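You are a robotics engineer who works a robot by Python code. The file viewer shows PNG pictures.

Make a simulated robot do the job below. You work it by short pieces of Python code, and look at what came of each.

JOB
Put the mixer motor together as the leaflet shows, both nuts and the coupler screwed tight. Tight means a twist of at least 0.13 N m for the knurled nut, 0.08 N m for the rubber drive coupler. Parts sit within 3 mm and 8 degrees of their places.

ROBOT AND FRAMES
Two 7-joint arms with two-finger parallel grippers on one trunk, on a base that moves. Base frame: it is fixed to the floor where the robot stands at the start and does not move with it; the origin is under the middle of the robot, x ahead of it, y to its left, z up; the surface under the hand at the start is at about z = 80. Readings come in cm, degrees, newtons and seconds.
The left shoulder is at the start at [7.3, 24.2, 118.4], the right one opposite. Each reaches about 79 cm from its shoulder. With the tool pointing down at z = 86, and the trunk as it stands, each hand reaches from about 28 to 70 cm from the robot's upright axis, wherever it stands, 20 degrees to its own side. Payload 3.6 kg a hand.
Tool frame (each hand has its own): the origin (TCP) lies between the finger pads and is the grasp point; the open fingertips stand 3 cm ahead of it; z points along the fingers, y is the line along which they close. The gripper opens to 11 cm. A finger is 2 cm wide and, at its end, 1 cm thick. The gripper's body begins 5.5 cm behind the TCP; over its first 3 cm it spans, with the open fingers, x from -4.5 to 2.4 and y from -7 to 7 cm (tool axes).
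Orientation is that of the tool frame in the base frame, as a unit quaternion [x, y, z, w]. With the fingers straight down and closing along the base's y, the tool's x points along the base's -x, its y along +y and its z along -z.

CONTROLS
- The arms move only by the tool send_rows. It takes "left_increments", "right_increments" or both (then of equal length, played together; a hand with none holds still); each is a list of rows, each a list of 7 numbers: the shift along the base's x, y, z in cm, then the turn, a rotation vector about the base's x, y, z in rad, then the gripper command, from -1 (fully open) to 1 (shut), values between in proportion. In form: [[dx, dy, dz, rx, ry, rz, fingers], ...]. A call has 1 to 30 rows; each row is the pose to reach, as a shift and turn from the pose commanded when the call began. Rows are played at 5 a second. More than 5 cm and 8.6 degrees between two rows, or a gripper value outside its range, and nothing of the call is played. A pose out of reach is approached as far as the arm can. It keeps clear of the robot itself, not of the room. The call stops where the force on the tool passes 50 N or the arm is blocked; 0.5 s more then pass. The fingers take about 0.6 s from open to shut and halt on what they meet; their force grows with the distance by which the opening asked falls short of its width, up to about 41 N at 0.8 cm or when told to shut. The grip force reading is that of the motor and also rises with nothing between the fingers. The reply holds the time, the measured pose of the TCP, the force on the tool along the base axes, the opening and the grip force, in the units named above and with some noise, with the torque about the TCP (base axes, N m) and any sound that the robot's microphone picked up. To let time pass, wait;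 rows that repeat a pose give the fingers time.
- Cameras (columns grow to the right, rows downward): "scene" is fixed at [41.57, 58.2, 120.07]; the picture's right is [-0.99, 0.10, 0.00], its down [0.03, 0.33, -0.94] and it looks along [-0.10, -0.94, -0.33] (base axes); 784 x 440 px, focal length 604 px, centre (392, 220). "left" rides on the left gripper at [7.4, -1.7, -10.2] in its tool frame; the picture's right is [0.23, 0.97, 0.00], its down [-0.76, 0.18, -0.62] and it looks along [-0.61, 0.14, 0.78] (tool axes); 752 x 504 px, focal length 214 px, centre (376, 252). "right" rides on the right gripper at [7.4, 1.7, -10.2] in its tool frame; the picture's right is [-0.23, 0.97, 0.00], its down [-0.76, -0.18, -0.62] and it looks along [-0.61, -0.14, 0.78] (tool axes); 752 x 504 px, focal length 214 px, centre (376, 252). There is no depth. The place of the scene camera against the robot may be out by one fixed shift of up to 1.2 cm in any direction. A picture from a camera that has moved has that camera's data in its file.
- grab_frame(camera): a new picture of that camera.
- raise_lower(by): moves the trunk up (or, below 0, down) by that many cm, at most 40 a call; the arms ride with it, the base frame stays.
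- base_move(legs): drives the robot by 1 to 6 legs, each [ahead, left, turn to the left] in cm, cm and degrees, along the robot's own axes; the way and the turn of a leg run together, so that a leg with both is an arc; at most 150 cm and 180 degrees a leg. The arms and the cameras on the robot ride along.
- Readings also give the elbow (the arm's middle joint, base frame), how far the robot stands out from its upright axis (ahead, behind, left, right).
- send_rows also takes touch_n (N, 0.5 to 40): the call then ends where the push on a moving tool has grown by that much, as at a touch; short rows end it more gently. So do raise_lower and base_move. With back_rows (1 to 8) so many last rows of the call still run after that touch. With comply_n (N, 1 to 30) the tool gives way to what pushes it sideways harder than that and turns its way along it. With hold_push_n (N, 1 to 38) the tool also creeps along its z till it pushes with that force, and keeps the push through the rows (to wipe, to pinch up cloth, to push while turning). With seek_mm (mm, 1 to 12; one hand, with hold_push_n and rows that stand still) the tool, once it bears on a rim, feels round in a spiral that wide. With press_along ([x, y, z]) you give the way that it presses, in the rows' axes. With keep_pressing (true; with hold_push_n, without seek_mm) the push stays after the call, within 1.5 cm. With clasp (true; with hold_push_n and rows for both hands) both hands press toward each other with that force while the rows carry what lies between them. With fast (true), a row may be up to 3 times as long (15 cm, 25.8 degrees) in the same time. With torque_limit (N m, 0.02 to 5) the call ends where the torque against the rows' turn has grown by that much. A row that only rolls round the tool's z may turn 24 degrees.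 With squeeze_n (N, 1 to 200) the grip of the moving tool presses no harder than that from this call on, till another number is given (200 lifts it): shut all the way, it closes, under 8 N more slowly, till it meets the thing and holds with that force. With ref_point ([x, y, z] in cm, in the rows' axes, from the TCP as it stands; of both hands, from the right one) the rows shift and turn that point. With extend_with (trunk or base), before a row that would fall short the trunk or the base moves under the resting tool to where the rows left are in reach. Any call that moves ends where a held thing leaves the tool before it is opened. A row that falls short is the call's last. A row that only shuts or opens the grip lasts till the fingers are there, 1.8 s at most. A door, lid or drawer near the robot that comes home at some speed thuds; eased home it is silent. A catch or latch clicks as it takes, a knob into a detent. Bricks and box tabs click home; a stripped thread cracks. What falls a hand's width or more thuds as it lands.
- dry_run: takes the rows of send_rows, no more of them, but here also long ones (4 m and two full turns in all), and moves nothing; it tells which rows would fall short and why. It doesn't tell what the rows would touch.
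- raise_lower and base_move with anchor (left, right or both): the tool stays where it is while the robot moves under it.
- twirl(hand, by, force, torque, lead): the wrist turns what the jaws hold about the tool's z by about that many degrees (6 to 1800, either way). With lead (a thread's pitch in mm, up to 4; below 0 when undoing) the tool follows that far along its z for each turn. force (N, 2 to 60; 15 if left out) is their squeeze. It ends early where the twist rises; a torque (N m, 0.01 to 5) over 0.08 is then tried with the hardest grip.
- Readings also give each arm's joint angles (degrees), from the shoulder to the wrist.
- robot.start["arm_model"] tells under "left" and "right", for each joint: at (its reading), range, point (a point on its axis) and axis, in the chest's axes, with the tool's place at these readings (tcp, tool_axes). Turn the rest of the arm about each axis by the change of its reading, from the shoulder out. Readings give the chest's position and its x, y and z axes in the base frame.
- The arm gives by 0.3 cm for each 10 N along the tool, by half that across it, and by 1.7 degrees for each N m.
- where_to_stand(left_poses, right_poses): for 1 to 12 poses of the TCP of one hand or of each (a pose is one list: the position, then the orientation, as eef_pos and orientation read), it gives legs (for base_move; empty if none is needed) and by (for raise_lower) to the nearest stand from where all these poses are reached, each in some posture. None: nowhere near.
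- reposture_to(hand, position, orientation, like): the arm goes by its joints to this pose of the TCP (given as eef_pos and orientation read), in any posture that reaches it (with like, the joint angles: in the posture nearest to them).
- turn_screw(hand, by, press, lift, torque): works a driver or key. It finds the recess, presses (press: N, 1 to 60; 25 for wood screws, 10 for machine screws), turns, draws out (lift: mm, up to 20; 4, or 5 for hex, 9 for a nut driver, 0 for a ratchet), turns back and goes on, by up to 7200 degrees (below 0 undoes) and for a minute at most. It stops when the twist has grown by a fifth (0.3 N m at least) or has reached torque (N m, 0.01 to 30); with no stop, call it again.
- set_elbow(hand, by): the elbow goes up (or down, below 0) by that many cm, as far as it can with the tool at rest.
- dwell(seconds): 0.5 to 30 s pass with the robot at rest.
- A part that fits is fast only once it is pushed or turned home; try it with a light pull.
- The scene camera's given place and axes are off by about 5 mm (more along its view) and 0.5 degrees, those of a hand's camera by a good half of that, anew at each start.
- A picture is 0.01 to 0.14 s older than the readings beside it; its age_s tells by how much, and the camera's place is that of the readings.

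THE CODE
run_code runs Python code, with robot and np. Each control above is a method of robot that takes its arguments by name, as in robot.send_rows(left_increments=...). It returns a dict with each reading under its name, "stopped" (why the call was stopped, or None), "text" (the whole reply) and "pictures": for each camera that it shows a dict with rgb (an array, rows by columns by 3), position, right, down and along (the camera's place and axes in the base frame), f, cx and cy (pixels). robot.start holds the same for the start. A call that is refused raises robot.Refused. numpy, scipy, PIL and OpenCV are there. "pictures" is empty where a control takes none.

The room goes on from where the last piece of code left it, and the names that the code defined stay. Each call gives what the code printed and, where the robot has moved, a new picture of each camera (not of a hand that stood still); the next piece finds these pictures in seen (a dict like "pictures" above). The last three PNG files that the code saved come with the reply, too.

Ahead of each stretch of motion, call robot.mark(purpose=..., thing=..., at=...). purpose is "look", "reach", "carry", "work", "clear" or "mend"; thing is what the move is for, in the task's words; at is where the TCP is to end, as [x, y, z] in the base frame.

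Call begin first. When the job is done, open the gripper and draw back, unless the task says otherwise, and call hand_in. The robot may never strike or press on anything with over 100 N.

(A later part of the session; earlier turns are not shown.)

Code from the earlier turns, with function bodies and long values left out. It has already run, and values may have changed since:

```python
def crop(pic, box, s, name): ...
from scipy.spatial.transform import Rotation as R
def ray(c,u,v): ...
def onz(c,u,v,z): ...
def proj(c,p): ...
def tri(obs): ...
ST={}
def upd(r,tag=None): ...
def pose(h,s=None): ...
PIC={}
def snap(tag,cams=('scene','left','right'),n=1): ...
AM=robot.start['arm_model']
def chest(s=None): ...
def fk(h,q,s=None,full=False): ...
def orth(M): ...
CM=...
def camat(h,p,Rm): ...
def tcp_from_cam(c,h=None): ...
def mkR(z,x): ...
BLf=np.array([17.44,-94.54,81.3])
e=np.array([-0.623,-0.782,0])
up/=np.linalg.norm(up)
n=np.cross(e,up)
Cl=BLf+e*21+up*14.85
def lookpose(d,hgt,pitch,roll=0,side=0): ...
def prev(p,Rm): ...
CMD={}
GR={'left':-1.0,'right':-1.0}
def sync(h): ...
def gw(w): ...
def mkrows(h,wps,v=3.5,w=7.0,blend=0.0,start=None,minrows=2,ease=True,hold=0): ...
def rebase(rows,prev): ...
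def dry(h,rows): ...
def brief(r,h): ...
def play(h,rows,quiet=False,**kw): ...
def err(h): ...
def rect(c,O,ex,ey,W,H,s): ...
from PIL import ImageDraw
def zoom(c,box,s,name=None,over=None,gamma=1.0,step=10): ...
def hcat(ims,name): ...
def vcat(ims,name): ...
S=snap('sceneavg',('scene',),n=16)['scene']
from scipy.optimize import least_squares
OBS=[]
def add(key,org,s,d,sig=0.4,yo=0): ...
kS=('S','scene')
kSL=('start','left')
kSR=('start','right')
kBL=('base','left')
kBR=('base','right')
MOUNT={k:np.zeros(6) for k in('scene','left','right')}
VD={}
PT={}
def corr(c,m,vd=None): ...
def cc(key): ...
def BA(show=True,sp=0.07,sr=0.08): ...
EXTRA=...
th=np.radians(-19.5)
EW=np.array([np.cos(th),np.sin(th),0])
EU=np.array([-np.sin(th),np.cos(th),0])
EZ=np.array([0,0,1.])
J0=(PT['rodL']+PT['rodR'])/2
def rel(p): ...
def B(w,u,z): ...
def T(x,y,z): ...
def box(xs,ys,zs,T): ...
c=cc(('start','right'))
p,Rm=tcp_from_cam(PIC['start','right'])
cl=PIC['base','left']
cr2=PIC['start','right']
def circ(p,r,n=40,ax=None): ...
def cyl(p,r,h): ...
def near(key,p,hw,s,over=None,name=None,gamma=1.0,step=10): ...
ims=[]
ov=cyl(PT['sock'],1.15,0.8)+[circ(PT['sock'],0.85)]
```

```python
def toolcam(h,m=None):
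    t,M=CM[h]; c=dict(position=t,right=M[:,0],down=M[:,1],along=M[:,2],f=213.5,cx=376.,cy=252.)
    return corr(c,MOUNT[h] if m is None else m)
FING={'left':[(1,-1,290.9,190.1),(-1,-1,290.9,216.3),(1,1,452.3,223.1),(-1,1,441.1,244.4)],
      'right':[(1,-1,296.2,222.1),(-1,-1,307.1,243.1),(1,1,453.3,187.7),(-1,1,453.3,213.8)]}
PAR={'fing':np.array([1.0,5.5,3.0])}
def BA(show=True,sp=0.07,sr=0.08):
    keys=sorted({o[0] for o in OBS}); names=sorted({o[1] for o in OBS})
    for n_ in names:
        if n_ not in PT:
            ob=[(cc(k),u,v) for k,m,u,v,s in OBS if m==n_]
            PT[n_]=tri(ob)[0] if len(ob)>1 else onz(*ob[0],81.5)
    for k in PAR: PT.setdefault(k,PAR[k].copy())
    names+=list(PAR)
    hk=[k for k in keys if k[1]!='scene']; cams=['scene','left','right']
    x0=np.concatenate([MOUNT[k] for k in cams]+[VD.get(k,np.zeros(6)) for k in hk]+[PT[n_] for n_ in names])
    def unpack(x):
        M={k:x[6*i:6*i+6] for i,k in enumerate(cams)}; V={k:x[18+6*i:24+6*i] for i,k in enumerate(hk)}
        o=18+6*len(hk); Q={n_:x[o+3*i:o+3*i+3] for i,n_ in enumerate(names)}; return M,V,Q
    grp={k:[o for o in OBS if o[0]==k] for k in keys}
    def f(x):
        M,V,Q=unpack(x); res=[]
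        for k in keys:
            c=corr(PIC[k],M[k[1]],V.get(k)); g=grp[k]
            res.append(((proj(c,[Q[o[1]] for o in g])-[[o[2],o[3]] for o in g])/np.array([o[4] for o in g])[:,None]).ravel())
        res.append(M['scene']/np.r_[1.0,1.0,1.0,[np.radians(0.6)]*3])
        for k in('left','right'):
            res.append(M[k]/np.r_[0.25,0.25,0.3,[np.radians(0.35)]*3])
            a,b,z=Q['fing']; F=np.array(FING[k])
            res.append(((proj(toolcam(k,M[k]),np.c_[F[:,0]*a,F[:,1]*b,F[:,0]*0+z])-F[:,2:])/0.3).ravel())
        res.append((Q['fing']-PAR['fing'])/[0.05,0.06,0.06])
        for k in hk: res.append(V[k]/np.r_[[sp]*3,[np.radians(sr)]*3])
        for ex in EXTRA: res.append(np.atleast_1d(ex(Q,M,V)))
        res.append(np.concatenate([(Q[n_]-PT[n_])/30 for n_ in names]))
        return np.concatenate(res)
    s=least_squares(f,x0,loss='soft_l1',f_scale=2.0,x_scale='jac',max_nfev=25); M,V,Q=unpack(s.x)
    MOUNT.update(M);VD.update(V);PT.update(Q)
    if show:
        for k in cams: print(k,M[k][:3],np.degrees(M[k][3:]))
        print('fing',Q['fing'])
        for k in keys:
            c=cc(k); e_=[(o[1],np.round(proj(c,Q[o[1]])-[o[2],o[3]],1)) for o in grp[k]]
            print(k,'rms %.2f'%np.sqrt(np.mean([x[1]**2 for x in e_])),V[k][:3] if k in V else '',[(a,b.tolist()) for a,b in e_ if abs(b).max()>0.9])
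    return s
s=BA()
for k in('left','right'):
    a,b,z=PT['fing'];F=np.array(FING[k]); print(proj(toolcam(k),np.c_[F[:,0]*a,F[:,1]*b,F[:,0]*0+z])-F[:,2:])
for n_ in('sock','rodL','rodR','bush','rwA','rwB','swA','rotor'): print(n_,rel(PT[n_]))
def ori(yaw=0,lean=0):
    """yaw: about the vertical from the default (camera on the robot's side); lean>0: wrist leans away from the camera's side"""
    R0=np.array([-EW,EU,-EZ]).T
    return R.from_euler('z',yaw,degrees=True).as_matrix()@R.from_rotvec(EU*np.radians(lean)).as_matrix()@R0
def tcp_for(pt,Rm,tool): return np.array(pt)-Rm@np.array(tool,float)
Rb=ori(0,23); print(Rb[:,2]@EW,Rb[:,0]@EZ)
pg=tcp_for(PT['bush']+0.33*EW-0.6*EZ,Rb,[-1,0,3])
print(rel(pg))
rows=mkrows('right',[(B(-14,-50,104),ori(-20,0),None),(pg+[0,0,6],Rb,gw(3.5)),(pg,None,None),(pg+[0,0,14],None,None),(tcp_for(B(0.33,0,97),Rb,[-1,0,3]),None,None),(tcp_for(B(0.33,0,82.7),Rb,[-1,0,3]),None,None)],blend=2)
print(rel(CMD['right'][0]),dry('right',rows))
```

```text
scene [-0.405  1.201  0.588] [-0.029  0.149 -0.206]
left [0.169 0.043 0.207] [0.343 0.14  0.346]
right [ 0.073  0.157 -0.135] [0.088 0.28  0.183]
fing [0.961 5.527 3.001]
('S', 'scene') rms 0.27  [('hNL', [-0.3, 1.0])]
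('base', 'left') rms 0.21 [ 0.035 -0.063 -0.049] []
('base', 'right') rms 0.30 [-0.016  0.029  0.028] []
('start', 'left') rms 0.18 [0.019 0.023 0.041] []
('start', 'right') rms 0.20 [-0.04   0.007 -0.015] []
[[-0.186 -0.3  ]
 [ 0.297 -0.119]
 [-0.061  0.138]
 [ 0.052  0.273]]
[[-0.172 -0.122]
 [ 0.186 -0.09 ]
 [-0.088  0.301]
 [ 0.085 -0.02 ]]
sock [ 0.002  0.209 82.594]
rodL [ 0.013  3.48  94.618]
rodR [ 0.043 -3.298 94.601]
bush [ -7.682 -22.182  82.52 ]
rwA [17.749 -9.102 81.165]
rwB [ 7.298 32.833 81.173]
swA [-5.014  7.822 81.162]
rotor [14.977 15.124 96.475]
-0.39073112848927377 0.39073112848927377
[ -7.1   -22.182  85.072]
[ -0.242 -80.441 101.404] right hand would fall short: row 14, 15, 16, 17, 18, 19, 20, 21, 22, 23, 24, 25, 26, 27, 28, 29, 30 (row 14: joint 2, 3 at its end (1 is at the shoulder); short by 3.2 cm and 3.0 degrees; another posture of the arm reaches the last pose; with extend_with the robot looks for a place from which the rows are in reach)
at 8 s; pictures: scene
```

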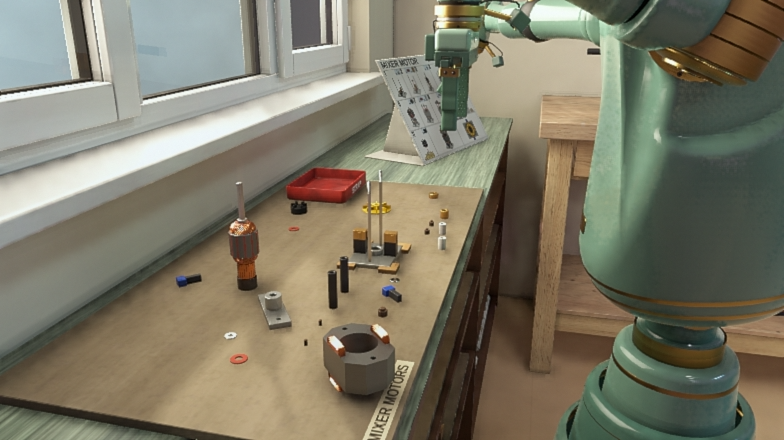

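```python
J0=(PT['rodL']+PT['rodR'])/2; J0[2]=0
print(ST['right_joint angles'],ST['right_elbow'],ST['chest position'])
def ik(h,p,Rm,q0,s=None,wq=0.003):
    rg=np.array(AM[h]['range']); q0=np.clip(np.array(q0,float),rg[:,0]+0.5,rg[:,1]-0.5)
    def f(q):
        tp,tR=fk(h,q,s); return np.r_[tp-p,20*R.from_matrix(tR@Rm.T).as_rotvec(),wq*(q-q0)]
    r=least_squares(f,q0,bounds=(rg[:,0],rg[:,1]),max_nfev=60); return r.x,np.linalg.norm(r.fun[:6])
def allik(h,p,Rm,N=30,s=None):
    rg=np.array(AM[h]['range']); rs=np.random.RandomState(0); out=[]
    for i in range(N):
        q,e_=ik(h,p,Rm,rg[:,0]+rs.rand(7)*(rg[:,1]-rg[:,0]),s,wq=0.0005)
        if e_<0.05: out.append(q)
    out.sort(key=lambda q:(np.sign(q[5]),q[2]))
    for q in out:
        tp,tR,pts,axs=fk(h,q,s,True); print(np.round(q),'elbow',np.round(rel(pts[3]),0),'margin',np.round(min((q-rg[:,0]).min(),(rg[:,1]-q).min())))
print('bush'); allik('right',pg,Rb,24)
print('sock'); allik('right',tcp_for(B(0.33,0,82.7),Rb,[-1,0,3]),Rb,24)
print(rel(np.array(ST['chest position'])))
```

```text
[93.0, 52.3, 78.0, 17.8, 108.0, 84.9, 88.1] [-3.11, -71.98, 117.43] [-4.03, -18.2, 118.59]
bush
[  78.   45.  -91.  101.  127. -110.   91.] elbow [-17. -45. 110.] margin 37.0
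[  65.   44.  -74.  101.  128. -124.   99.] elbow [-19. -44. 105.] margin 36.0
[  61.   43.  -69.  101.  128. -129.  102.] elbow [-19. -44. 104.] margin 35.0
[  51.   39.  -55.  101.  133. -146.  112.] elbow [-21. -42. 101.] margin 18.0
[ 104.   38. -127.  101.  -94.   81. -151.] elbow [-13. -42. 119.] margin 20.0
[ 101.   40. -123.  101.  -98.   85. -152.] elbow [-14. -43. 118.] margin 20.0
[ 100.   40. -121.  101.  -99.   86. -152.] elbow [-14. -43. 117.] margin 20.0
[  85.   44. -101.  101. -115.  102. -156.] elbow [-16. -44. 112.] margin 16.0
[  61.   43.  -68.  101. -146.  130. -172.] elbow [-19. -44. 104.] margin 0.0
sock
[  71.   -1.  -69.   57.  122. -132.  103.] elbow [-11. -21. 105.] margin 22.0
[  69.   -1.  -66.   57.  121. -135.  105.] elbow [-12. -21. 104.] margin 22.0
[  65.   -3.  -57.   57.  118. -144.  109.] elbow [-13. -20. 102.] margin 20.0
[  63.   -5.  -53.   57.  117. -149.  112.] elbow [-13. -20. 102.] margin 15.0
[  62.   -5.  -52.   57.  117. -150.  113.] elbow [-13. -19. 102.] margin 14.0
[  98.   -4. -124.   57.  -78.   90. -157.] elbow [ -8. -20. 116.] margin 15.0
[  97.   -4. -123.   57.  -79.   91. -157.] elbow [ -8. -20. 116.] margin 15.0
[  96.   -3. -120.   57.  -83.   92. -157.] elbow [ -8. -20. 115.] margin 15.0
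[  95.   -2. -119.   57.  -85.   93. -157.] elbow [ -8. -21. 115.] margin 15.0
[  94.   -2. -117.   57.  -87.   94. -157.] elbow [ -8. -21. 115.] margin 15.0
[  89.    0. -105.   57. -103.  102. -157.] elbow [ -9. -22. 112.] margin 15.0
[  71.   -0.  -71.   57. -152.  130. -172.] elbow [-11. -22. 105.] margin 0.0
[ 61.  -7. -48.  57. 164. 155. 163.] elbow [-14. -19. 101.] margin 0.0
[ 58.  -9. -42.  57. 148. 164. 152.] elbow [-15. -18. 100.] margin 0.0
[ 58.  -9. -42.  57. 148. 164. 152.] elbow [-15. -18. 100.] margin 0.0
[-41.322  -0.415 118.59 ]
at 8 s; pictures: none, as the robot has not moved
```

```python
def pq(p,Rm): return [*map(float,p),*map(float,R.from_matrix(Rm).as_quat())]
bf=onz(cc(kS),183,281,81.7); print('far brush',rel(bf))
rp=[pq(PT['coup']+[0,0,2],ori(0,0)),pq(PT['coup']+[0,0,10],ori(0,0)),pq(PT['rwA']+[0,0,3],ori(0,0)),pq(pg,Rb),pq(PT['nutR']+[0,0,2],ori()),pq(B(0,0,103),ori()),pq(PT['wsB']+[0,0,2],ori())]
lp=[pq(bf+[0,0,3],ori(0,0)),pq(PT['rwB']+[0,0,3],ori(0,24)),pq(PT['stL']+[0,0,2],ori()),pq(B(0,0,103),ori())]
w=robot.where_to_stand(left_poses=lp,right_poses=rp); print({k:v for k,v in w.items() if k!='pictures'})
for by in (0,):
    print(dry('right',mkrows('right',[(B(-16,-62,106),ori(-10,0),None)])))
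print(rel(PT['coup']),rel(PT['fan']),rel(onz(cc(kS),288,185,84)),rel(onz(cc(kS),365,171,84)),rel(onz(cc(kS),345,191,84)))
print('leaflet',rel(BLf),rel(BLf+e*42),rel(BLf+up*29.7),rel(BLf+e*42+up*29.7),'table',rel(np.array([-19.7,-109.5,88.1])))
```

```text
far brush [24.159 16.717 81.7  ]
{'stopped': None, 'text': 'legs: None\nby: None', 'legs': None, 'by': None}
every row is in reach
[ 20.393 -18.643  82.312] [  6.222 -23.901  82.135] [ 25.929 -26.414  84.   ] [ 13.539 -41.544  84.   ] [ 13.066 -25.143  84.   ]
leaflet [  4.4   -65.209  81.3  ] [  -9.302 -104.904   81.3  ] [ 18.27  -69.997 107.122] [   4.568 -109.691  107.122] table [-25.616 -91.709  88.1  ]
at 8 s; pictures: scene
```

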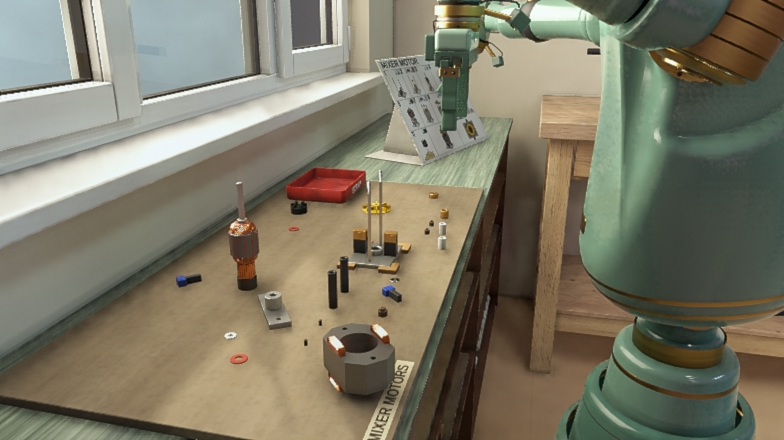

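```python
def wts(l=None,r_=None):
    kw={}
    if l: kw['left_poses']=l
    if r_: kw['right_poses']=r_
    w=robot.where_to_stand(**kw); return w['legs'],w['by']
for i,p_ in enumerate(rp): print('R',i,wts(r_=[p_]))
for i,p_ in enumerate(lp): print('L',i,wts(l=[p_]))
print('R all',wts(r_=rp))
print('L lean',wts(l=[pq(bf+[0,0,3],ori(0,-15))]),wts(l=[pq(bf+[0,0,3],ori(0,-25))]))
```

```text
R 0 ([[0.0, 0.0, 15.0]], -20.0)
R 1 ([[7.5, 0.0, 0.0], [0.0, 0.0, 15.0]], 0.0)
R 2 ([[7.5, 7.5, 0.0]], -10.0)
R 3 ([], 0.0)
R 4 ([], 0.0)
R 5 ([], 0.0)
R 6 ([], 10.0)
L 0 ([[7.5, 0.0, 0.0], [0.0, 0.0, -15.0]], -10.0)
L 1 ([], -20.0)
L 2 ([], 0.0)
L 3 ([], 0.0)
R all ([[7.5, 0.0, 0.0], [0.0, 0.0, 15.0]], 0.0)
L lean ([[7.5, 0.0, 0.0]], -10.0) ([], -20.0)
at 8 s; pictures: scene
```

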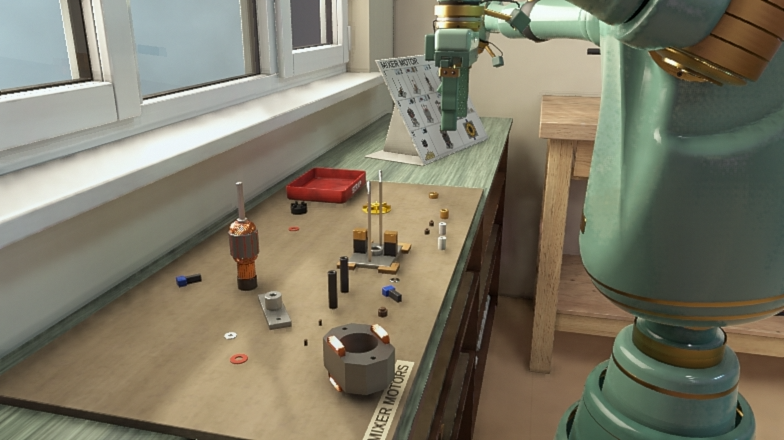

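```python
def simpath(h,q0,q1,s=None,N=11):
    for t in np.linspace(0,1,N):
        q=np.array(q0)*(1-t)+np.array(q1)*t; tp,tR,pts,axs=fk(h,q,s,True)
        keyp=[tp+tR@np.array(v) for v in[(0,6.5,3),(0,-6.5,3),(9,1.7,-10),(0,7,-8),(0,-7,-8)]]
        print('%.1f'%t,'tcp',np.round(rel(tp),1),'z',np.round([tR[:,2]@EW,tR[:,2]@EU,tR[2,2]],2),'elbow',np.round(rel(pts[3])),'leaf %.1f'%min((k-Cl)@n for k in keyp),'minz %.1f'%min(k[2] for k in keyp))
q0=ST['right_joint angles']
pre=pg+[0,0,12]-5*EW
qB,e_=ik('right',pre,Rb,[85,45,-91,101,127,-110,91]); print(qB,e_)
simpath('right',q0,qB)
qA,e_=ik('right',pre,Rb,[85,44,-101,101,-115,102,-156]); print(qA,e_)
simpath('right',q0,qA)
```

```text
[  96.922   52.927  -95.519  120.341  144.888 -114.585  105.251] 0.0010441197266763094
0.0 tcp [ -0.2 -80.3 101.3] z [ 0.51 -0.17 -0.84] elbow [-23. -51. 117.] leaf 6.0 minz 98.0
0.1 tcp [ -7.7 -90.7 109.9] z [ 0.28 -0.68 -0.68] elbow [-22. -51. 118.] leaf 12.7 minz 103.7
0.2 tcp [-12.4 -94.8 125.7] z [ 0.11 -0.97 -0.22] elbow [-22. -50. 119.] leaf 22.8 minz 118.7
0.3 tcp [-12.  -89.8 143.6] z [ 0.09 -0.93  0.36] elbow [-21. -50. 120.] leaf 33.9 minz 134.3
0.4 tcp [ -6.6 -76.  157.3] z [ 0.24 -0.55  0.8 ] elbow [-21. -50. 120.] leaf 41.5 minz 147.5
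0.5 tcp [  1.4 -56.8 161.7] z [0.46 0.01 0.89] elbow [-20. -49. 120.] leaf 44.0 minz 153.6
0.6 tcp [  8.  -37.3 155.1] z [0.6  0.55 0.59] elbow [-19. -49. 120.] leaf 40.2 minz 145.5
0.7 tcp [  9.9 -22.6 140.1] z [0.53 0.85 0.03] elbow [-19. -48. 119.] leaf 34.7 minz 133.2
0.8 tcp [  6.  -15.6 122.2] z [ 0.26  0.81 -0.53] elbow [-18. -48. 119.] leaf 31.0 minz 115.3
0.9 tcp [ -2.4 -16.4 106.8] z [-0.1   0.48 -0.87] elbow [-18. -48. 118.] leaf 30.2 minz 101.4
1.0 tcp [-12.1 -22.3  97.1] z [-0.39  0.   -0.92] elbow [-18. -48. 117.] leaf 31.3 minz 94.3
[  97.362   52.879  -96.057  120.342 -110.572  114.151 -150.415] 0.0007311135522252454
0.0 tcp [ -0.2 -80.3 101.3] z [ 0.51 -0.17 -0.84] elbow [-23. -51. 117.] leaf 6.0 minz 98.0
0.1 tcp [-13.8 -87.3 106.4] z [-0.04 -0.5  -0.87] elbow [-22. -51. 118.] leaf 18.1 minz 100.7
0.2 tcp [-25.  -88.6 119.9] z [-0.55 -0.65 -0.52] elbow [-22. -50. 119.] leaf 32.6 minz 116.4
0.3 tcp [-30.1 -81.9 136.7] z [-0.86 -0.52 -0.01] elbow [-21. -50. 120.] leaf 41.7 minz 136.4
0.4 tcp [-28.3 -67.9 150.2] z [-0.9  -0.13  0.41] elbow [-21. -50. 120.] leaf 49.9 minz 145.8
0.5 tcp [-21.8 -50.2 155.2] z [-0.76  0.36  0.54] elbow [-20. -49. 120.] leaf 51.7 minz 150.8
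0.6 tcp [-14.2 -33.4 150.4] z [-0.57  0.75  0.34] elbow [-19. -49. 120.] leaf 48.2 minz 147.1
0.7 tcp [ -8.7 -21.6 138. ] z [-0.45  0.89 -0.08] elbow [-19. -48. 120.] leaf 42.3 minz 137.8
0.8 tcp [ -6.9 -16.6 122.4] z [-0.41  0.75 -0.52] elbow [-18. -48. 119.] leaf 37.9 minz 119.9
0.9 tcp [ -8.4 -17.6 107.9] z [-0.42  0.41 -0.81] elbow [-18. -48. 118.] leaf 36.0 minz 104.5
1.0 tcp [-12.1 -22.3  97.1] z [-0.39 -0.   -0.92] elbow [-18. -48. 118.] leaf 31.3 minz 94.3
at 8 s; pictures: none, as the robot has not moved
```

```python
def play2(rl,rr,**kw):
    N=max(len(rl),len(rr)); pad=lambda a:np.vstack([a]+[a[-1:]]*(N-len(a)))
    rl,rr=pad(np.array(rl)),pad(np.array(rr)); pl=np.zeros(7);pr=np.zeros(7)
    for i in range(0,N,30):
        a=rebase(rl[i:i+30],pl);b=rebase(rr[i:i+30],pr);pl=rl[i:i+30][-1];pr=rr[i:i+30][-1]
        r=robot.send_rows(left_increments=a.tolist(),right_increments=b.tolist(),**kw)
        for k,v in r.items():
            if k!='pictures': ST[k]=v
        for h,ch in(('left',a),('right',b)):
            GR[h]=float(ch[-1,6]); p,Rm=CMD[h]; CMD[h]=(p+ch[-1,:3],R.from_rotvec(ch[-1,3:6]).as_matrix()@Rm); print(brief(r,h))
        if r['stopped']: sync('left');sync('right');break
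    return r
def note(r):
    for k,v in r.items():
        if k!='pictures': ST[k]=v
    return r
Rw=ori(0,24)
pw=tcp_for(PT['rwB']*[1,1,0]+[0,0,81.0],Rw,[-0.85,0,3])
rl=mkrows('left',[(B(-7,18,105),ori(0,12),gw(6)),(pw+[0,0,13]-5*EW,Rw,gw(3.4))],blend=2)
rr=mkrows('right',[(B(-18,-66,108),ori(-25,-25),gw(5))])
print(dry('left',rl),dry('right',rr))
robot.mark(purpose='reach',thing='bush (right hand), red washer (left hand)',at=B(-18,-66,108).tolist())
r=play2(rl,rr)
print(ST['right_joint angles'],ST['left_joint angles'])
robot.mark(purpose='reach',thing='bush',at=B(-13,-66,108).tolist())
r=note(robot.base_move(legs=[[5,0,0]])); print(r['text'])
sync('left');sync('right')
o=snap('w1',n=4)
```

```text
every row is in reach every row is in reach
t=11.6 left pos [48.62, -1.53, 97.34] F [0.8, -1.0, 0.1] T [-0.01, 0.01, -0.02] w 3.41 gf 0.1 | stopped: None | left joints allow a turn about the tool's z of: [270.0, -120.0] / right joints allow a turn about the tool's z of: [150.0, -260.0]
t=11.6 right pos [-3.77, -87.78, 108.21] F [0.0, 0.2, -0.7] T [0.01, 0.0, -0.01] w 4.99 gf 0.0 | stopped: None | left joints allow a turn about the tool's z of: [270.0, -120.0] / right joints allow a turn about the tool's z of: [150.0, -260.0]
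[99.0, 20.5, 77.4, 104.8, 62.5, 133.6, 35.7] [104.7, 45.5, -107.6, 76.3, 151.9, -123.2, 72.0]
clock: 13.0
left_eef_pos: [53.21, -3.25, 97.22]
left_orientation: [0.166, 0.964, 0.036, -0.205]
left_contact_force: [-0.9, -0.3, 0.7]
left_torque: [0.0, 0.02, 0.01]
left_gripper_width: 3.41
left_gripper_force: 0.0
left_joint angles: [104.7, 45.5, -107.6, 76.3, 151.9, -123.2, 72.0]
left_elbow: [39.81, 13.32, 120.09]
right_eef_pos: [0.74, -89.42, 108.26]
right_orientation: [0.368, 0.904, -0.081, 0.202]
right_contact_force: [0.3, 0.2, 0.1]
right_torque: [-0.01, 0.0, -0.01]
right_gripper_width: 4.99
right_gripper_force: 0.0
right_joint angles: [99.0, 20.5, 77.4, 104.8, 62.5, 133.6, 35.7]
right_elbow: [15.89, -65.41, 119.39]
trunk travel left (down, up): [-30.0, 46.3]
robot x, y, heading: [-4.6, -17.99, -19.6]
stands out: [62.9, 29.6, 51.6, 70.7]
chest position: [0.63, -19.77, 118.67]
chest axes: [[0.932, -0.3313, -0.1469], [0.3349, 0.9422, 0.0001], [0.1384, -0.0492, 0.9892]]
at 13 s; pictures: scene, right, left
```

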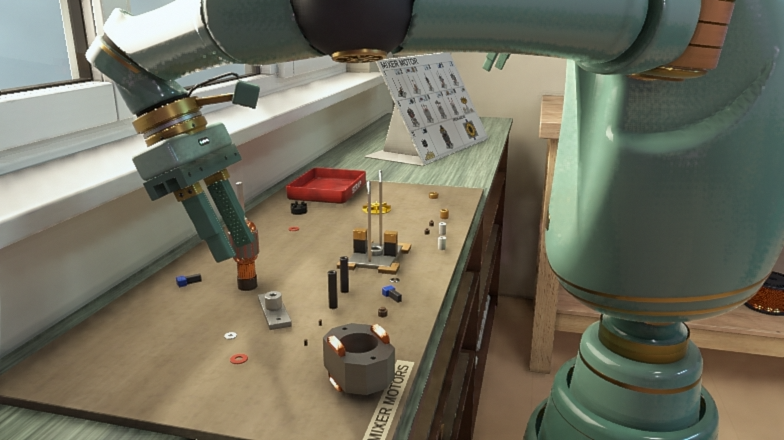

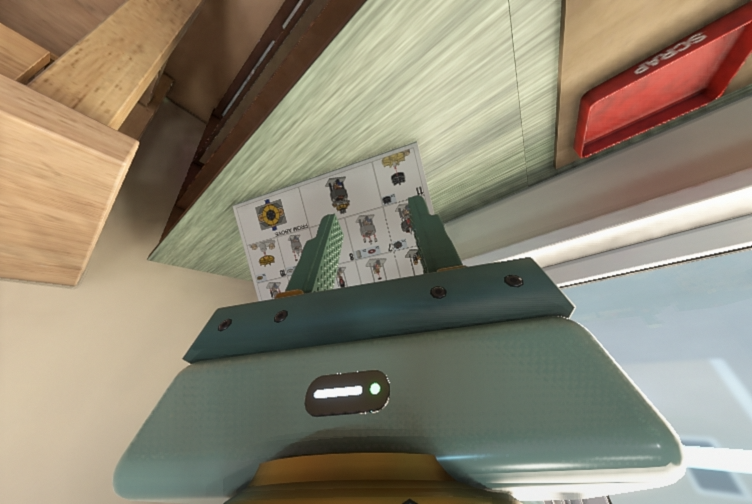

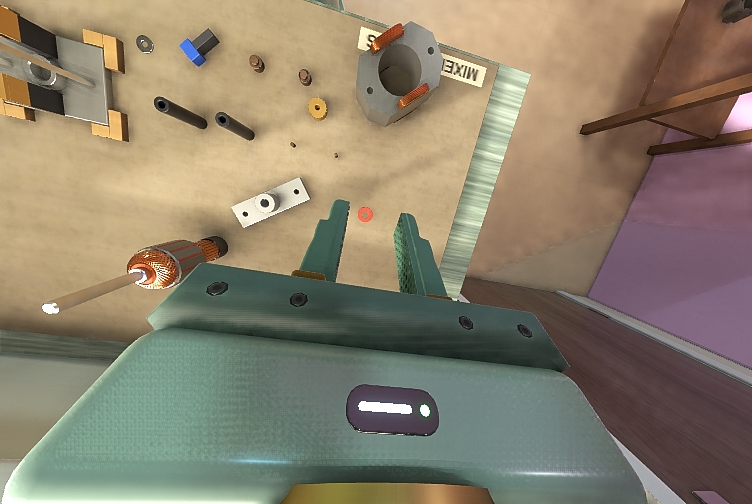

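```python
pre=pg+[0,0,16]-3*EU
qB,e_=ik('right',pre,Rb,[95,45,-91,101,135,-110,95]); print(qB,e_,rel(pre))
robot.mark(purpose='reach',thing='bush',at=pre.tolist())
try:
    r=note(robot.reposture_to(hand='right',position=pre.tolist(),orientation=R.from_matrix(Rb).as_quat().tolist(),like=qB.tolist())); print(r['text'])
    print(sync('right')[0]-pre); CMD['right']=(pre.copy(),Rb.copy()); print(err('right'))
    o=snap('b1',n=4)
except robot.Refused as ex: print('refused',ex)
```

```text
[ 105.286   57.92   -97.908  120.681  153.254 -119.769  103.748] 0.0010190965937924147 [ -7.128 -25.273 101.072]
clock: 21.9
left_eef_pos: [53.26, -3.32, 97.16]
left_orientation: [0.165, 0.964, 0.036, -0.204]
left_contact_force: [0.2, -0.3, -0.4]
left_torque: [-0.02, 0.0, 0.06]
left_gripper_width: 3.41
left_gripper_force: 0.0
left_joint angles: [104.6, 45.5, -107.6, 76.3, 151.9, -123.2, 71.9]
left_elbow: [39.81, 13.32, 120.09]
right_eef_pos: [19.87, -53.14, 101.03]
right_orientation: [0.166, 0.965, 0.032, -0.199]
right_contact_force: [0.2, -0.4, 0.0]
right_torque: [0.02, 0.02, 0.0]
right_gripper_width: 4.99
right_gripper_force: 0.0
right_joint angles: [106.0, 57.9, -98.8, 120.7, 153.3, -119.5, 103.6]
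right_elbow: [3.91, -72.85, 120.27]
trunk travel left (down, up): [-30.0, 46.3]
robot x, y, heading: [-4.61, -17.99, -19.6]
stands out: [63.0, 29.6, 51.6, 55.7]
chest position: [0.7, -19.77, 118.65]
chest axes: [[0.9319, -0.3312, -0.1477], [0.3348, 0.9423, 0.0], [0.1392, -0.0495, 0.989]]
[-0.049 -0.052  0.058]
(array([-0.049, -0.052,  0.058]), array([-0.098,  0.374, -0.086]))
at 22 s; pictures: scene, right
```

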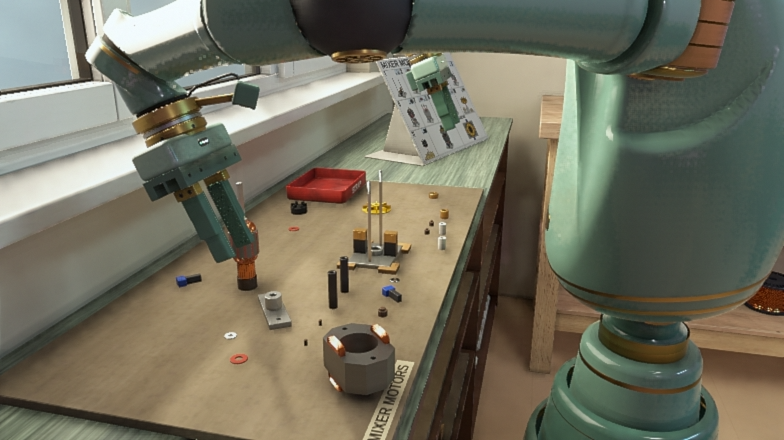

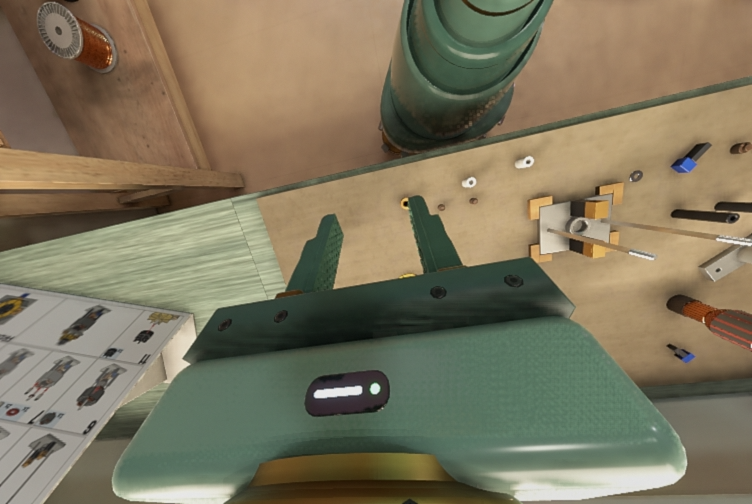

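```python
from scipy import ndimage as ndi
def samp(img,uv):
    return np.stack([ndi.map_coordinates(img[...,k],[uv[...,1]-0.5,uv[...,0]-0.5],order=1,mode='nearest') for k in range(3)],-1)
def edgefit(c,curves,rng=3.0,d=0.7):
    """curves: list of 3D polylines; best image shift (du,dv)"""
    img=c['rgb'].astype(np.float32); U=[];Nn=[]
    for cv in curves:
        uv=proj(c,cv); t=np.gradient(uv,axis=0); t/=np.linalg.norm(t,axis=1)[:,None]+1e-9
        U.append(uv);Nn.append(np.c_[t[:,1],-t[:,0]])
    U=np.vstack(U);Nn=np.vstack(Nn)
    def sc(sh):
        q=U[None]+sh[:,None]; g=np.linalg.norm(samp(img,q+d*Nn)-samp(img,q-d*Nn),axis=-1); return np.sqrt(g).mean(1)
    best=np.zeros(2)
    for r_,st in((rng,0.5),(0.5,0.1)):
        g=np.arange(-r_,r_+1e-6,st); sh=best+np.array(np.meshgrid(g,g)).reshape(2,-1).T; s_=sc(sh); best=sh[s_.argmax()]
    return best
RAD=dict(bush=(0.8,0.43),sock=(1.15,0.85),rwA=(1.0,0.45),rwB=(1.0,0.45),swA=(0.75,0.26),swB=(0.75,0.26),bsA=(0.5,0.27),bsB=(0.5,0.27),wsA=(0.6,0.25),wsB=(0.6,0.25),nutL=(1.0,0.22),nutR=(1.0,0.22),boss=(1.0,0.43),brL=(0.26,),brR=(0.26,),stL=(0.27,),stR=(0.27,),rodL=(0.2,),rodR=(0.2,),rotor=(0.4,),fan=(0.7,0.3),coup=(1.5,))
def auto(key,names,hw=16,s=7,rng=3.0,commit=False,sig=0.35,cols=7,name='a.png'):
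    c=cc(key); ims=[]; out={}
    for n_ in names:
        cur=[circ(PT[n_],r_) for r_ in RAD[n_]]; sh=edgefit(c,cur,rng); uv=proj(c,PT[n_])+sh; out[n_]=uv
        im=near(key,PT[n_],hw,s,[proj(c,k)+sh for k in cur]); ImageDraw.Draw(im).text((30,im.height-14),'%s %.1f %.1f'%(n_,*sh),fill=(255,255,0)); ims.append(im)
    im=vcat([hcat(ims[i:i+cols],None) for i in range(0,len(ims),cols)],name)
    return out
def commit(key,out,names=None,sig=0.35):
    global OBS
    for n_ in (names or out):
        OBS[:]=[o for o in OBS if not(o[0]==key and o[1]==n_)]; OBS.append((key,n_,*out[n_],sig))
oL=auto(('w1','left'),['sock','swA','bsA','bsB','nutL','stL','stR','rwB','boss','brL','brR','rotor'],hw=18,s=7,name='a.png',cols=6)
oR=auto(('b1','right'),['sock','swA','wsA','wsB','rodR','bsA','brR'],hw=14,s=8,name='b.png')
```

```text
at 22 s; pictures: a.png, b.png
```

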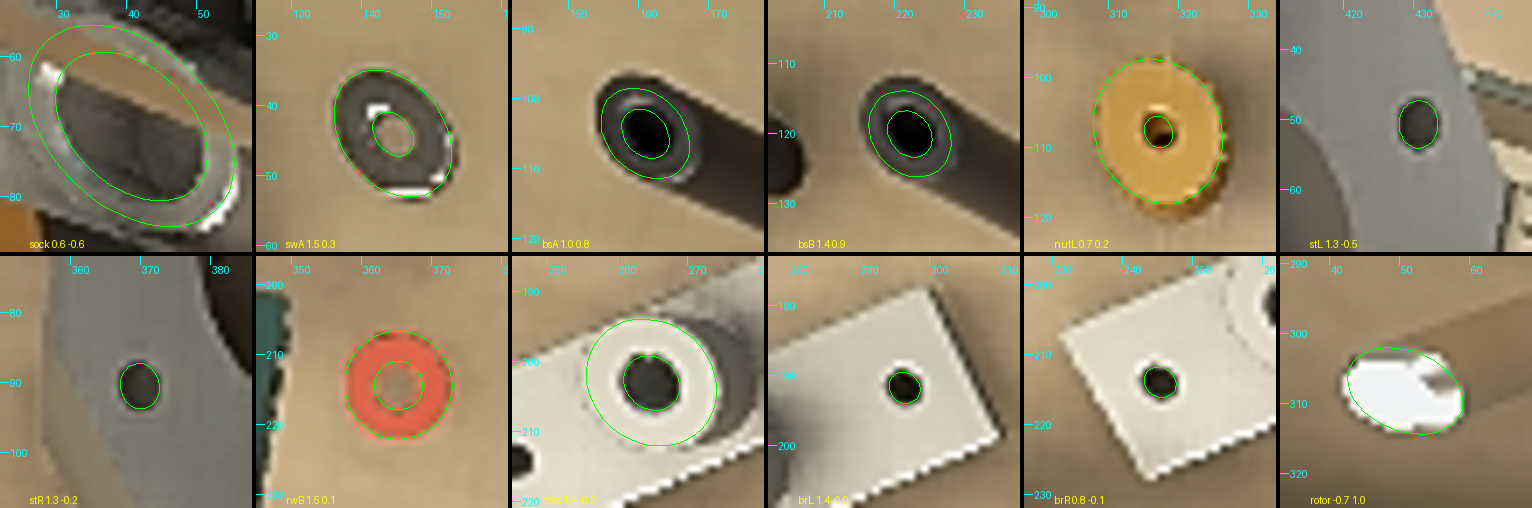

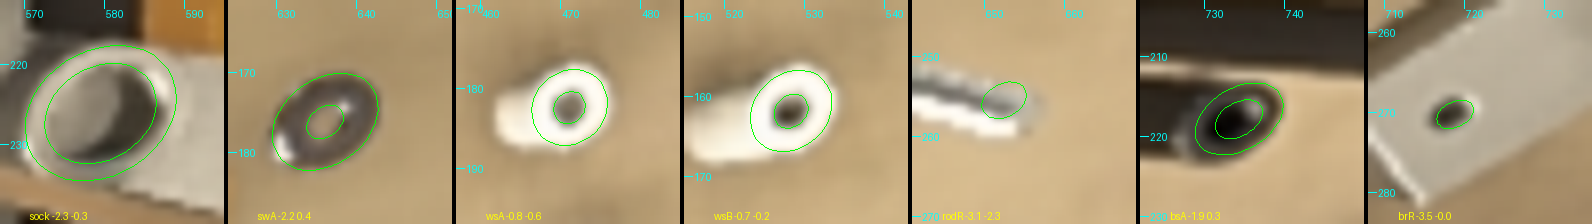

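```python
RAD['bsA']=RAD['bsB']=(0.57,0.27)
commit(('w1','left'),oL,['sock','swA','bsA','bsB','nutL','stL','stR','rwB','boss','brL','brR']); commit(('w1','left'),oL,['rotor'],0.8)
commit(('b1','right'),oR,['sock','swA','wsA','wsB','bsA']);commit(('b1','right'),oR,['brR'],0.7)
s=BA()
for n_ in('sock','rodL','rodR','bush','rwA','rwB','swA','rotor'): print(n_,rel(PT[n_]))
pg=tcp_for(PT['bush']+0.33*EW-0.6*EZ,Rb,[-0.96,0,3])
robot.mark(purpose='reach',thing='bush',at=pg.tolist())
rows=mkrows('right',[(pg+[0,0,2.0],Rb,gw(3.0))],v=3.0); print(dry('right',rows))
r=play('right',rows); print(err('right'))
o=snap('b2',('right','scene'),n=4)
ob=auto(('b2','right'),['bush','wsA','wsB','nutR','sock'],hw=26,s=6,rng=4)
```

```text
scene [-0.389  1.153  0.351] [-0.063  0.151 -0.256]
left [0.166 0.06  0.185] [0.381 0.149 0.36 ]
right [ 0.063  0.177 -0.165] [0.128 0.316 0.164]
fing [0.962 5.535 2.994]
('S', 'scene') rms 0.28  [('hNL', [-0.3, 1.0])]
('b1', 'right') rms 0.27 [0.034 0.027 0.024] []
('base', 'left') rms 0.21 [ 0.023 -0.054 -0.039] []
('base', 'right') rms 0.32 [-0.016  0.024  0.021] []
('start', 'left') rms 0.26 [0.016 0.069 0.067] [('sock', [-0.4, -1.3])]
('start', 'right') rms 0.22 [-0.048 -0.011 -0.014] []
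('w1', 'left') rms 0.18 [-0.012 -0.053 -0.052] []
sock [-0.085  0.078 82.556]
rodL [-0.022  3.399 94.619]
rodR [ 0.004 -3.389 94.601]
bush [ -7.742 -22.287  82.51 ]
rwA [17.734 -9.198 81.123]
rwB [ 7.26  32.839 81.135]
swA [-5.061  7.748 81.112]
rotor [14.978 15.009 96.502]
every row is in reach
t=24.1 right pos [20.94, -50.27, 87.22] F [0.6, 0.2, 0.8] T [-0.01, 0.04, -0.02] w 3.09 gf 0.1 | stopped: None | right joints allow a turn about the tool's z of: [100.0, -300.0]
(array([ 0.088, -0.105,  0.129]), array([ 0.093, -0.032, -0.083]))
at 24 s; pictures: scene, right, a.png
```

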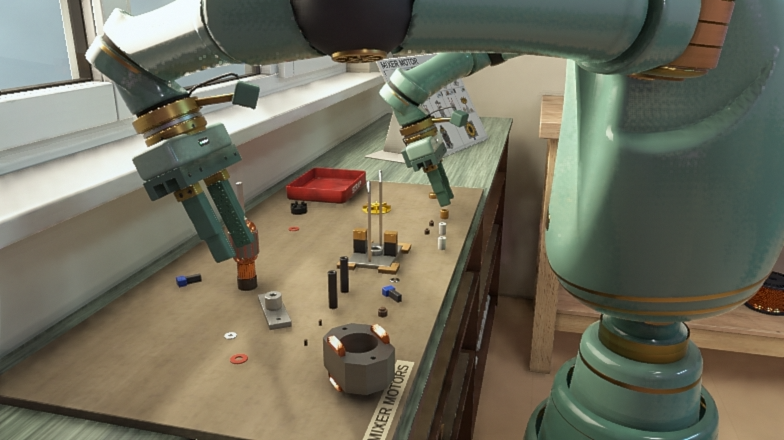

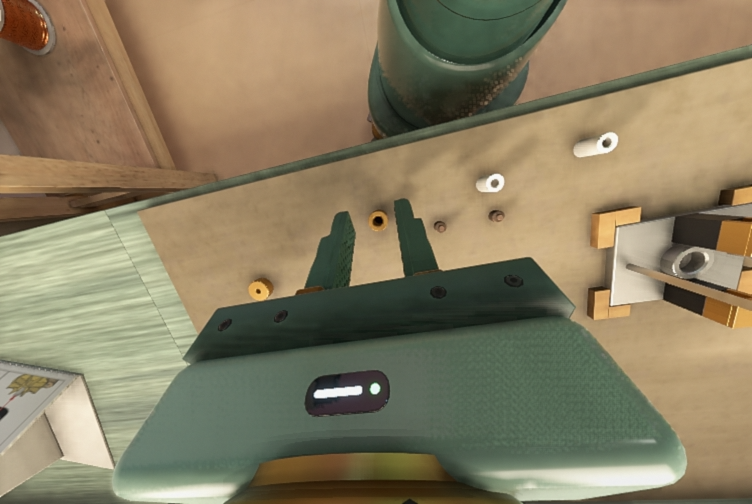

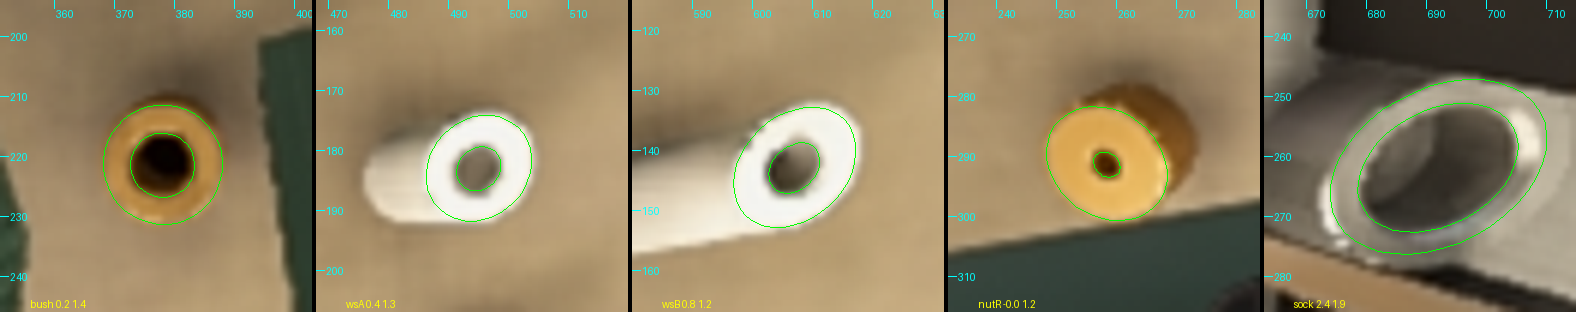

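```python
commit(('b2','right'),ob,sig=0.3)
s=BA(show=False)
def true_tcp(key):
    c=PIC[key]; p,Rm=tcp_from_cam(c); vd=VD.get(key,np.zeros(6)); Rv=R.from_rotvec(vd[3:]).as_matrix()
    cp=np.array(c['position']); return cp+vd[:3]+Rv@(p-cp),Rv@Rm
def d3(v): return np.array([v@EW,v@EU,v[2]])
p,Rm=true_tcp(('b2','right')); bias=p-CMD['right'][0]; print('bias',d3(bias),'VD',VD['b2','right'],np.degrees(R.from_matrix(Rm@CMD['right'][1].T).as_rotvec()))
for n_ in('sock','bush'): print(n_,rel(PT[n_]))
pg=tcp_for(PT['bush']+0.33*EW-0.62*EZ,Rb,[-0.96,0,3])-bias
rows=mkrows('right',[(pg,Rb,None)],v=1.0,minrows=3)
rows=np.vstack([rows,[*rows[-1,:6],1.0]])
r=play('right',rows,squeeze_n=12)
o=snap('b3',('right','scene'),n=4)
near(('b3','right'),PT['bush'],45,9,cyl(PT['bush'],0.8,1.5),'a.png')
```

```text
bias [ 0.061 -0.063  0.077] VD [-0.04   0.029 -0.052 -0.     0.001 -0.   ] [ 0.076  0.021 -0.084]
sock [-0.042  0.093 82.587]
bush [ -7.699 -22.286  82.509]
t=26.9 right pos [20.91, -50.03, 84.95] F [0.1, -0.6, 1.1] T [-0.01, -0.02, -0.03] w 1.51 gf 9.5 | stopped: None | right joints allow a turn about the tool's z of: [100.0, -300.0]
at 27 s; pictures: scene, right, a.png
```

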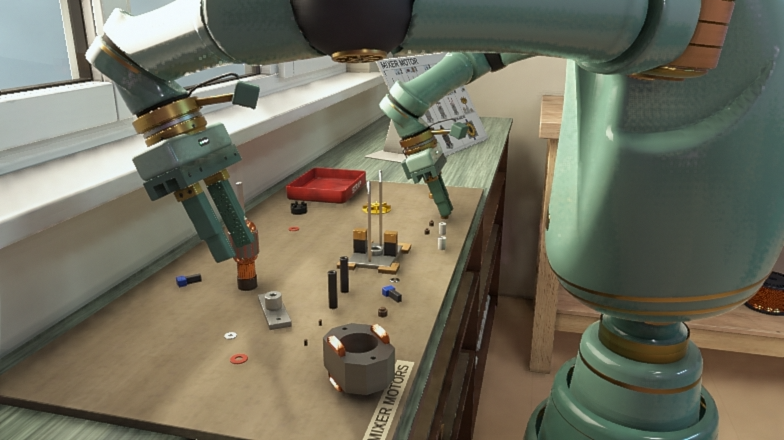

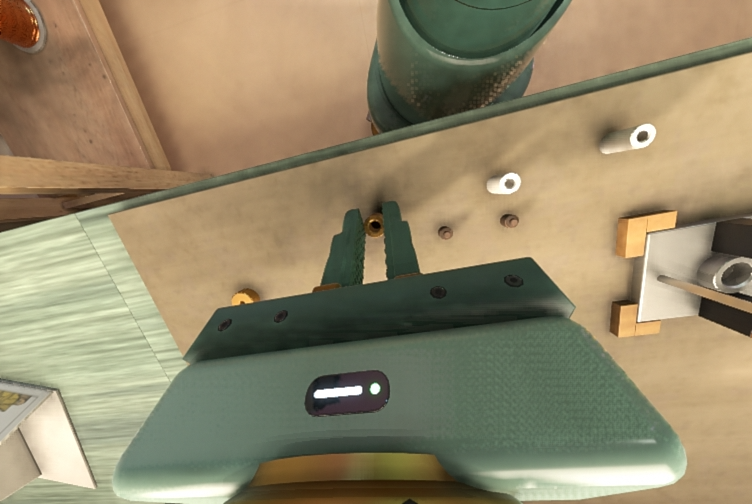

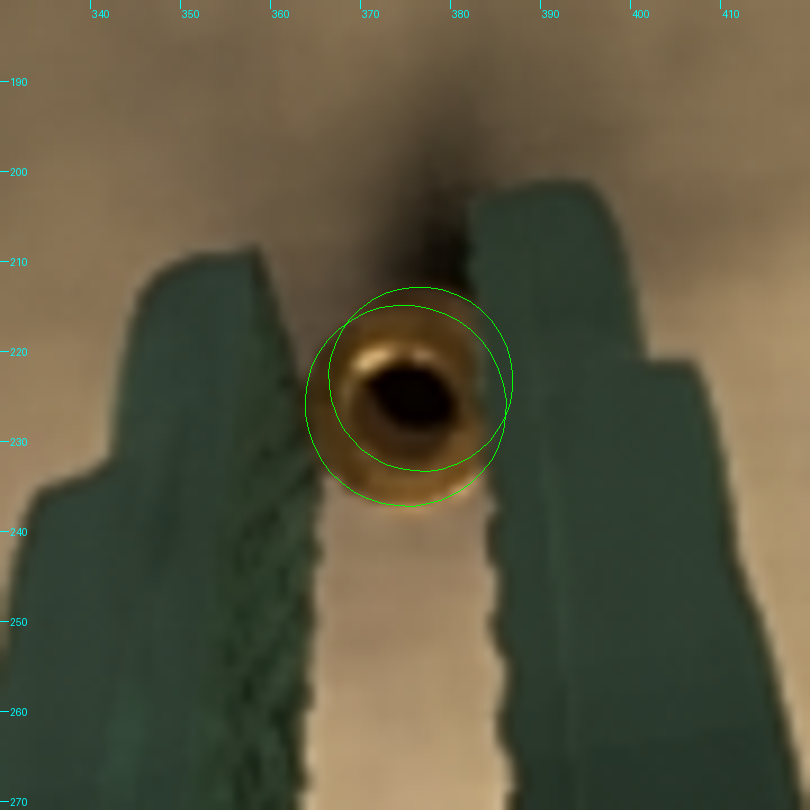

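```python
ob=auto(('b3','right'),['bush','wsA','wsB'],hw=26,s=6,rng=4,name='b.png')
commit(('b3','right'),ob,['wsA','wsB'],0.3)
hold=Rb.T@(PT['bush']-(CMD['right'][0]+bias)); print('bush top in tool',hold)
SOCK=PT['sock'].copy()
def at_top(z,dw=0,du=0): return tcp_for(np.r_[SOCK[:2],z]+dw*EW+du*EU,Rb,hold)-bias
p0=CMD['right'][0]
robot.mark(purpose='carry',thing='bush',at=at_top(83.3).tolist())
rows=mkrows('right',[(p0+[0,0,6],None,None),(at_top(98.5,-2,-10),None,None),(at_top(98.5,0.3,0),None,None),(at_top(87.8,0.2,0),None,None)],v=3.0,blend=1.0)
print(len(rows),dry('right',rows))
pp=rel(CMD['right'][0]+rows[:,:3]+Rb@hold); print(pp)
```

```text
bush top in tool [-0.414 -0.     2.558]
17 every row is in reach
[[ -7.76  -22.222  83.303]
 [ -7.753 -22.207  85.617]
 [ -7.463 -21.572  88.168]
 [ -6.755 -20.022  90.208]
 [ -5.782 -17.893  91.927]
 [ -4.809 -15.764  93.645]
 [ -3.836 -13.636  95.363]
 [ -2.872 -11.487  97.033]
 [ -2.021  -9.091  98.098]
 [ -1.309  -6.395  98.423]
 [ -0.658  -3.565  98.423]
 [ -0.112  -1.169  97.978]
 [  0.146   0.018  96.293]
 [  0.152   0.156  93.531]
 [  0.124   0.156  90.627]
 [  0.104   0.156  88.449]
 [  0.097   0.156  87.723]]
at 27 s; pictures: scene, b.png
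```

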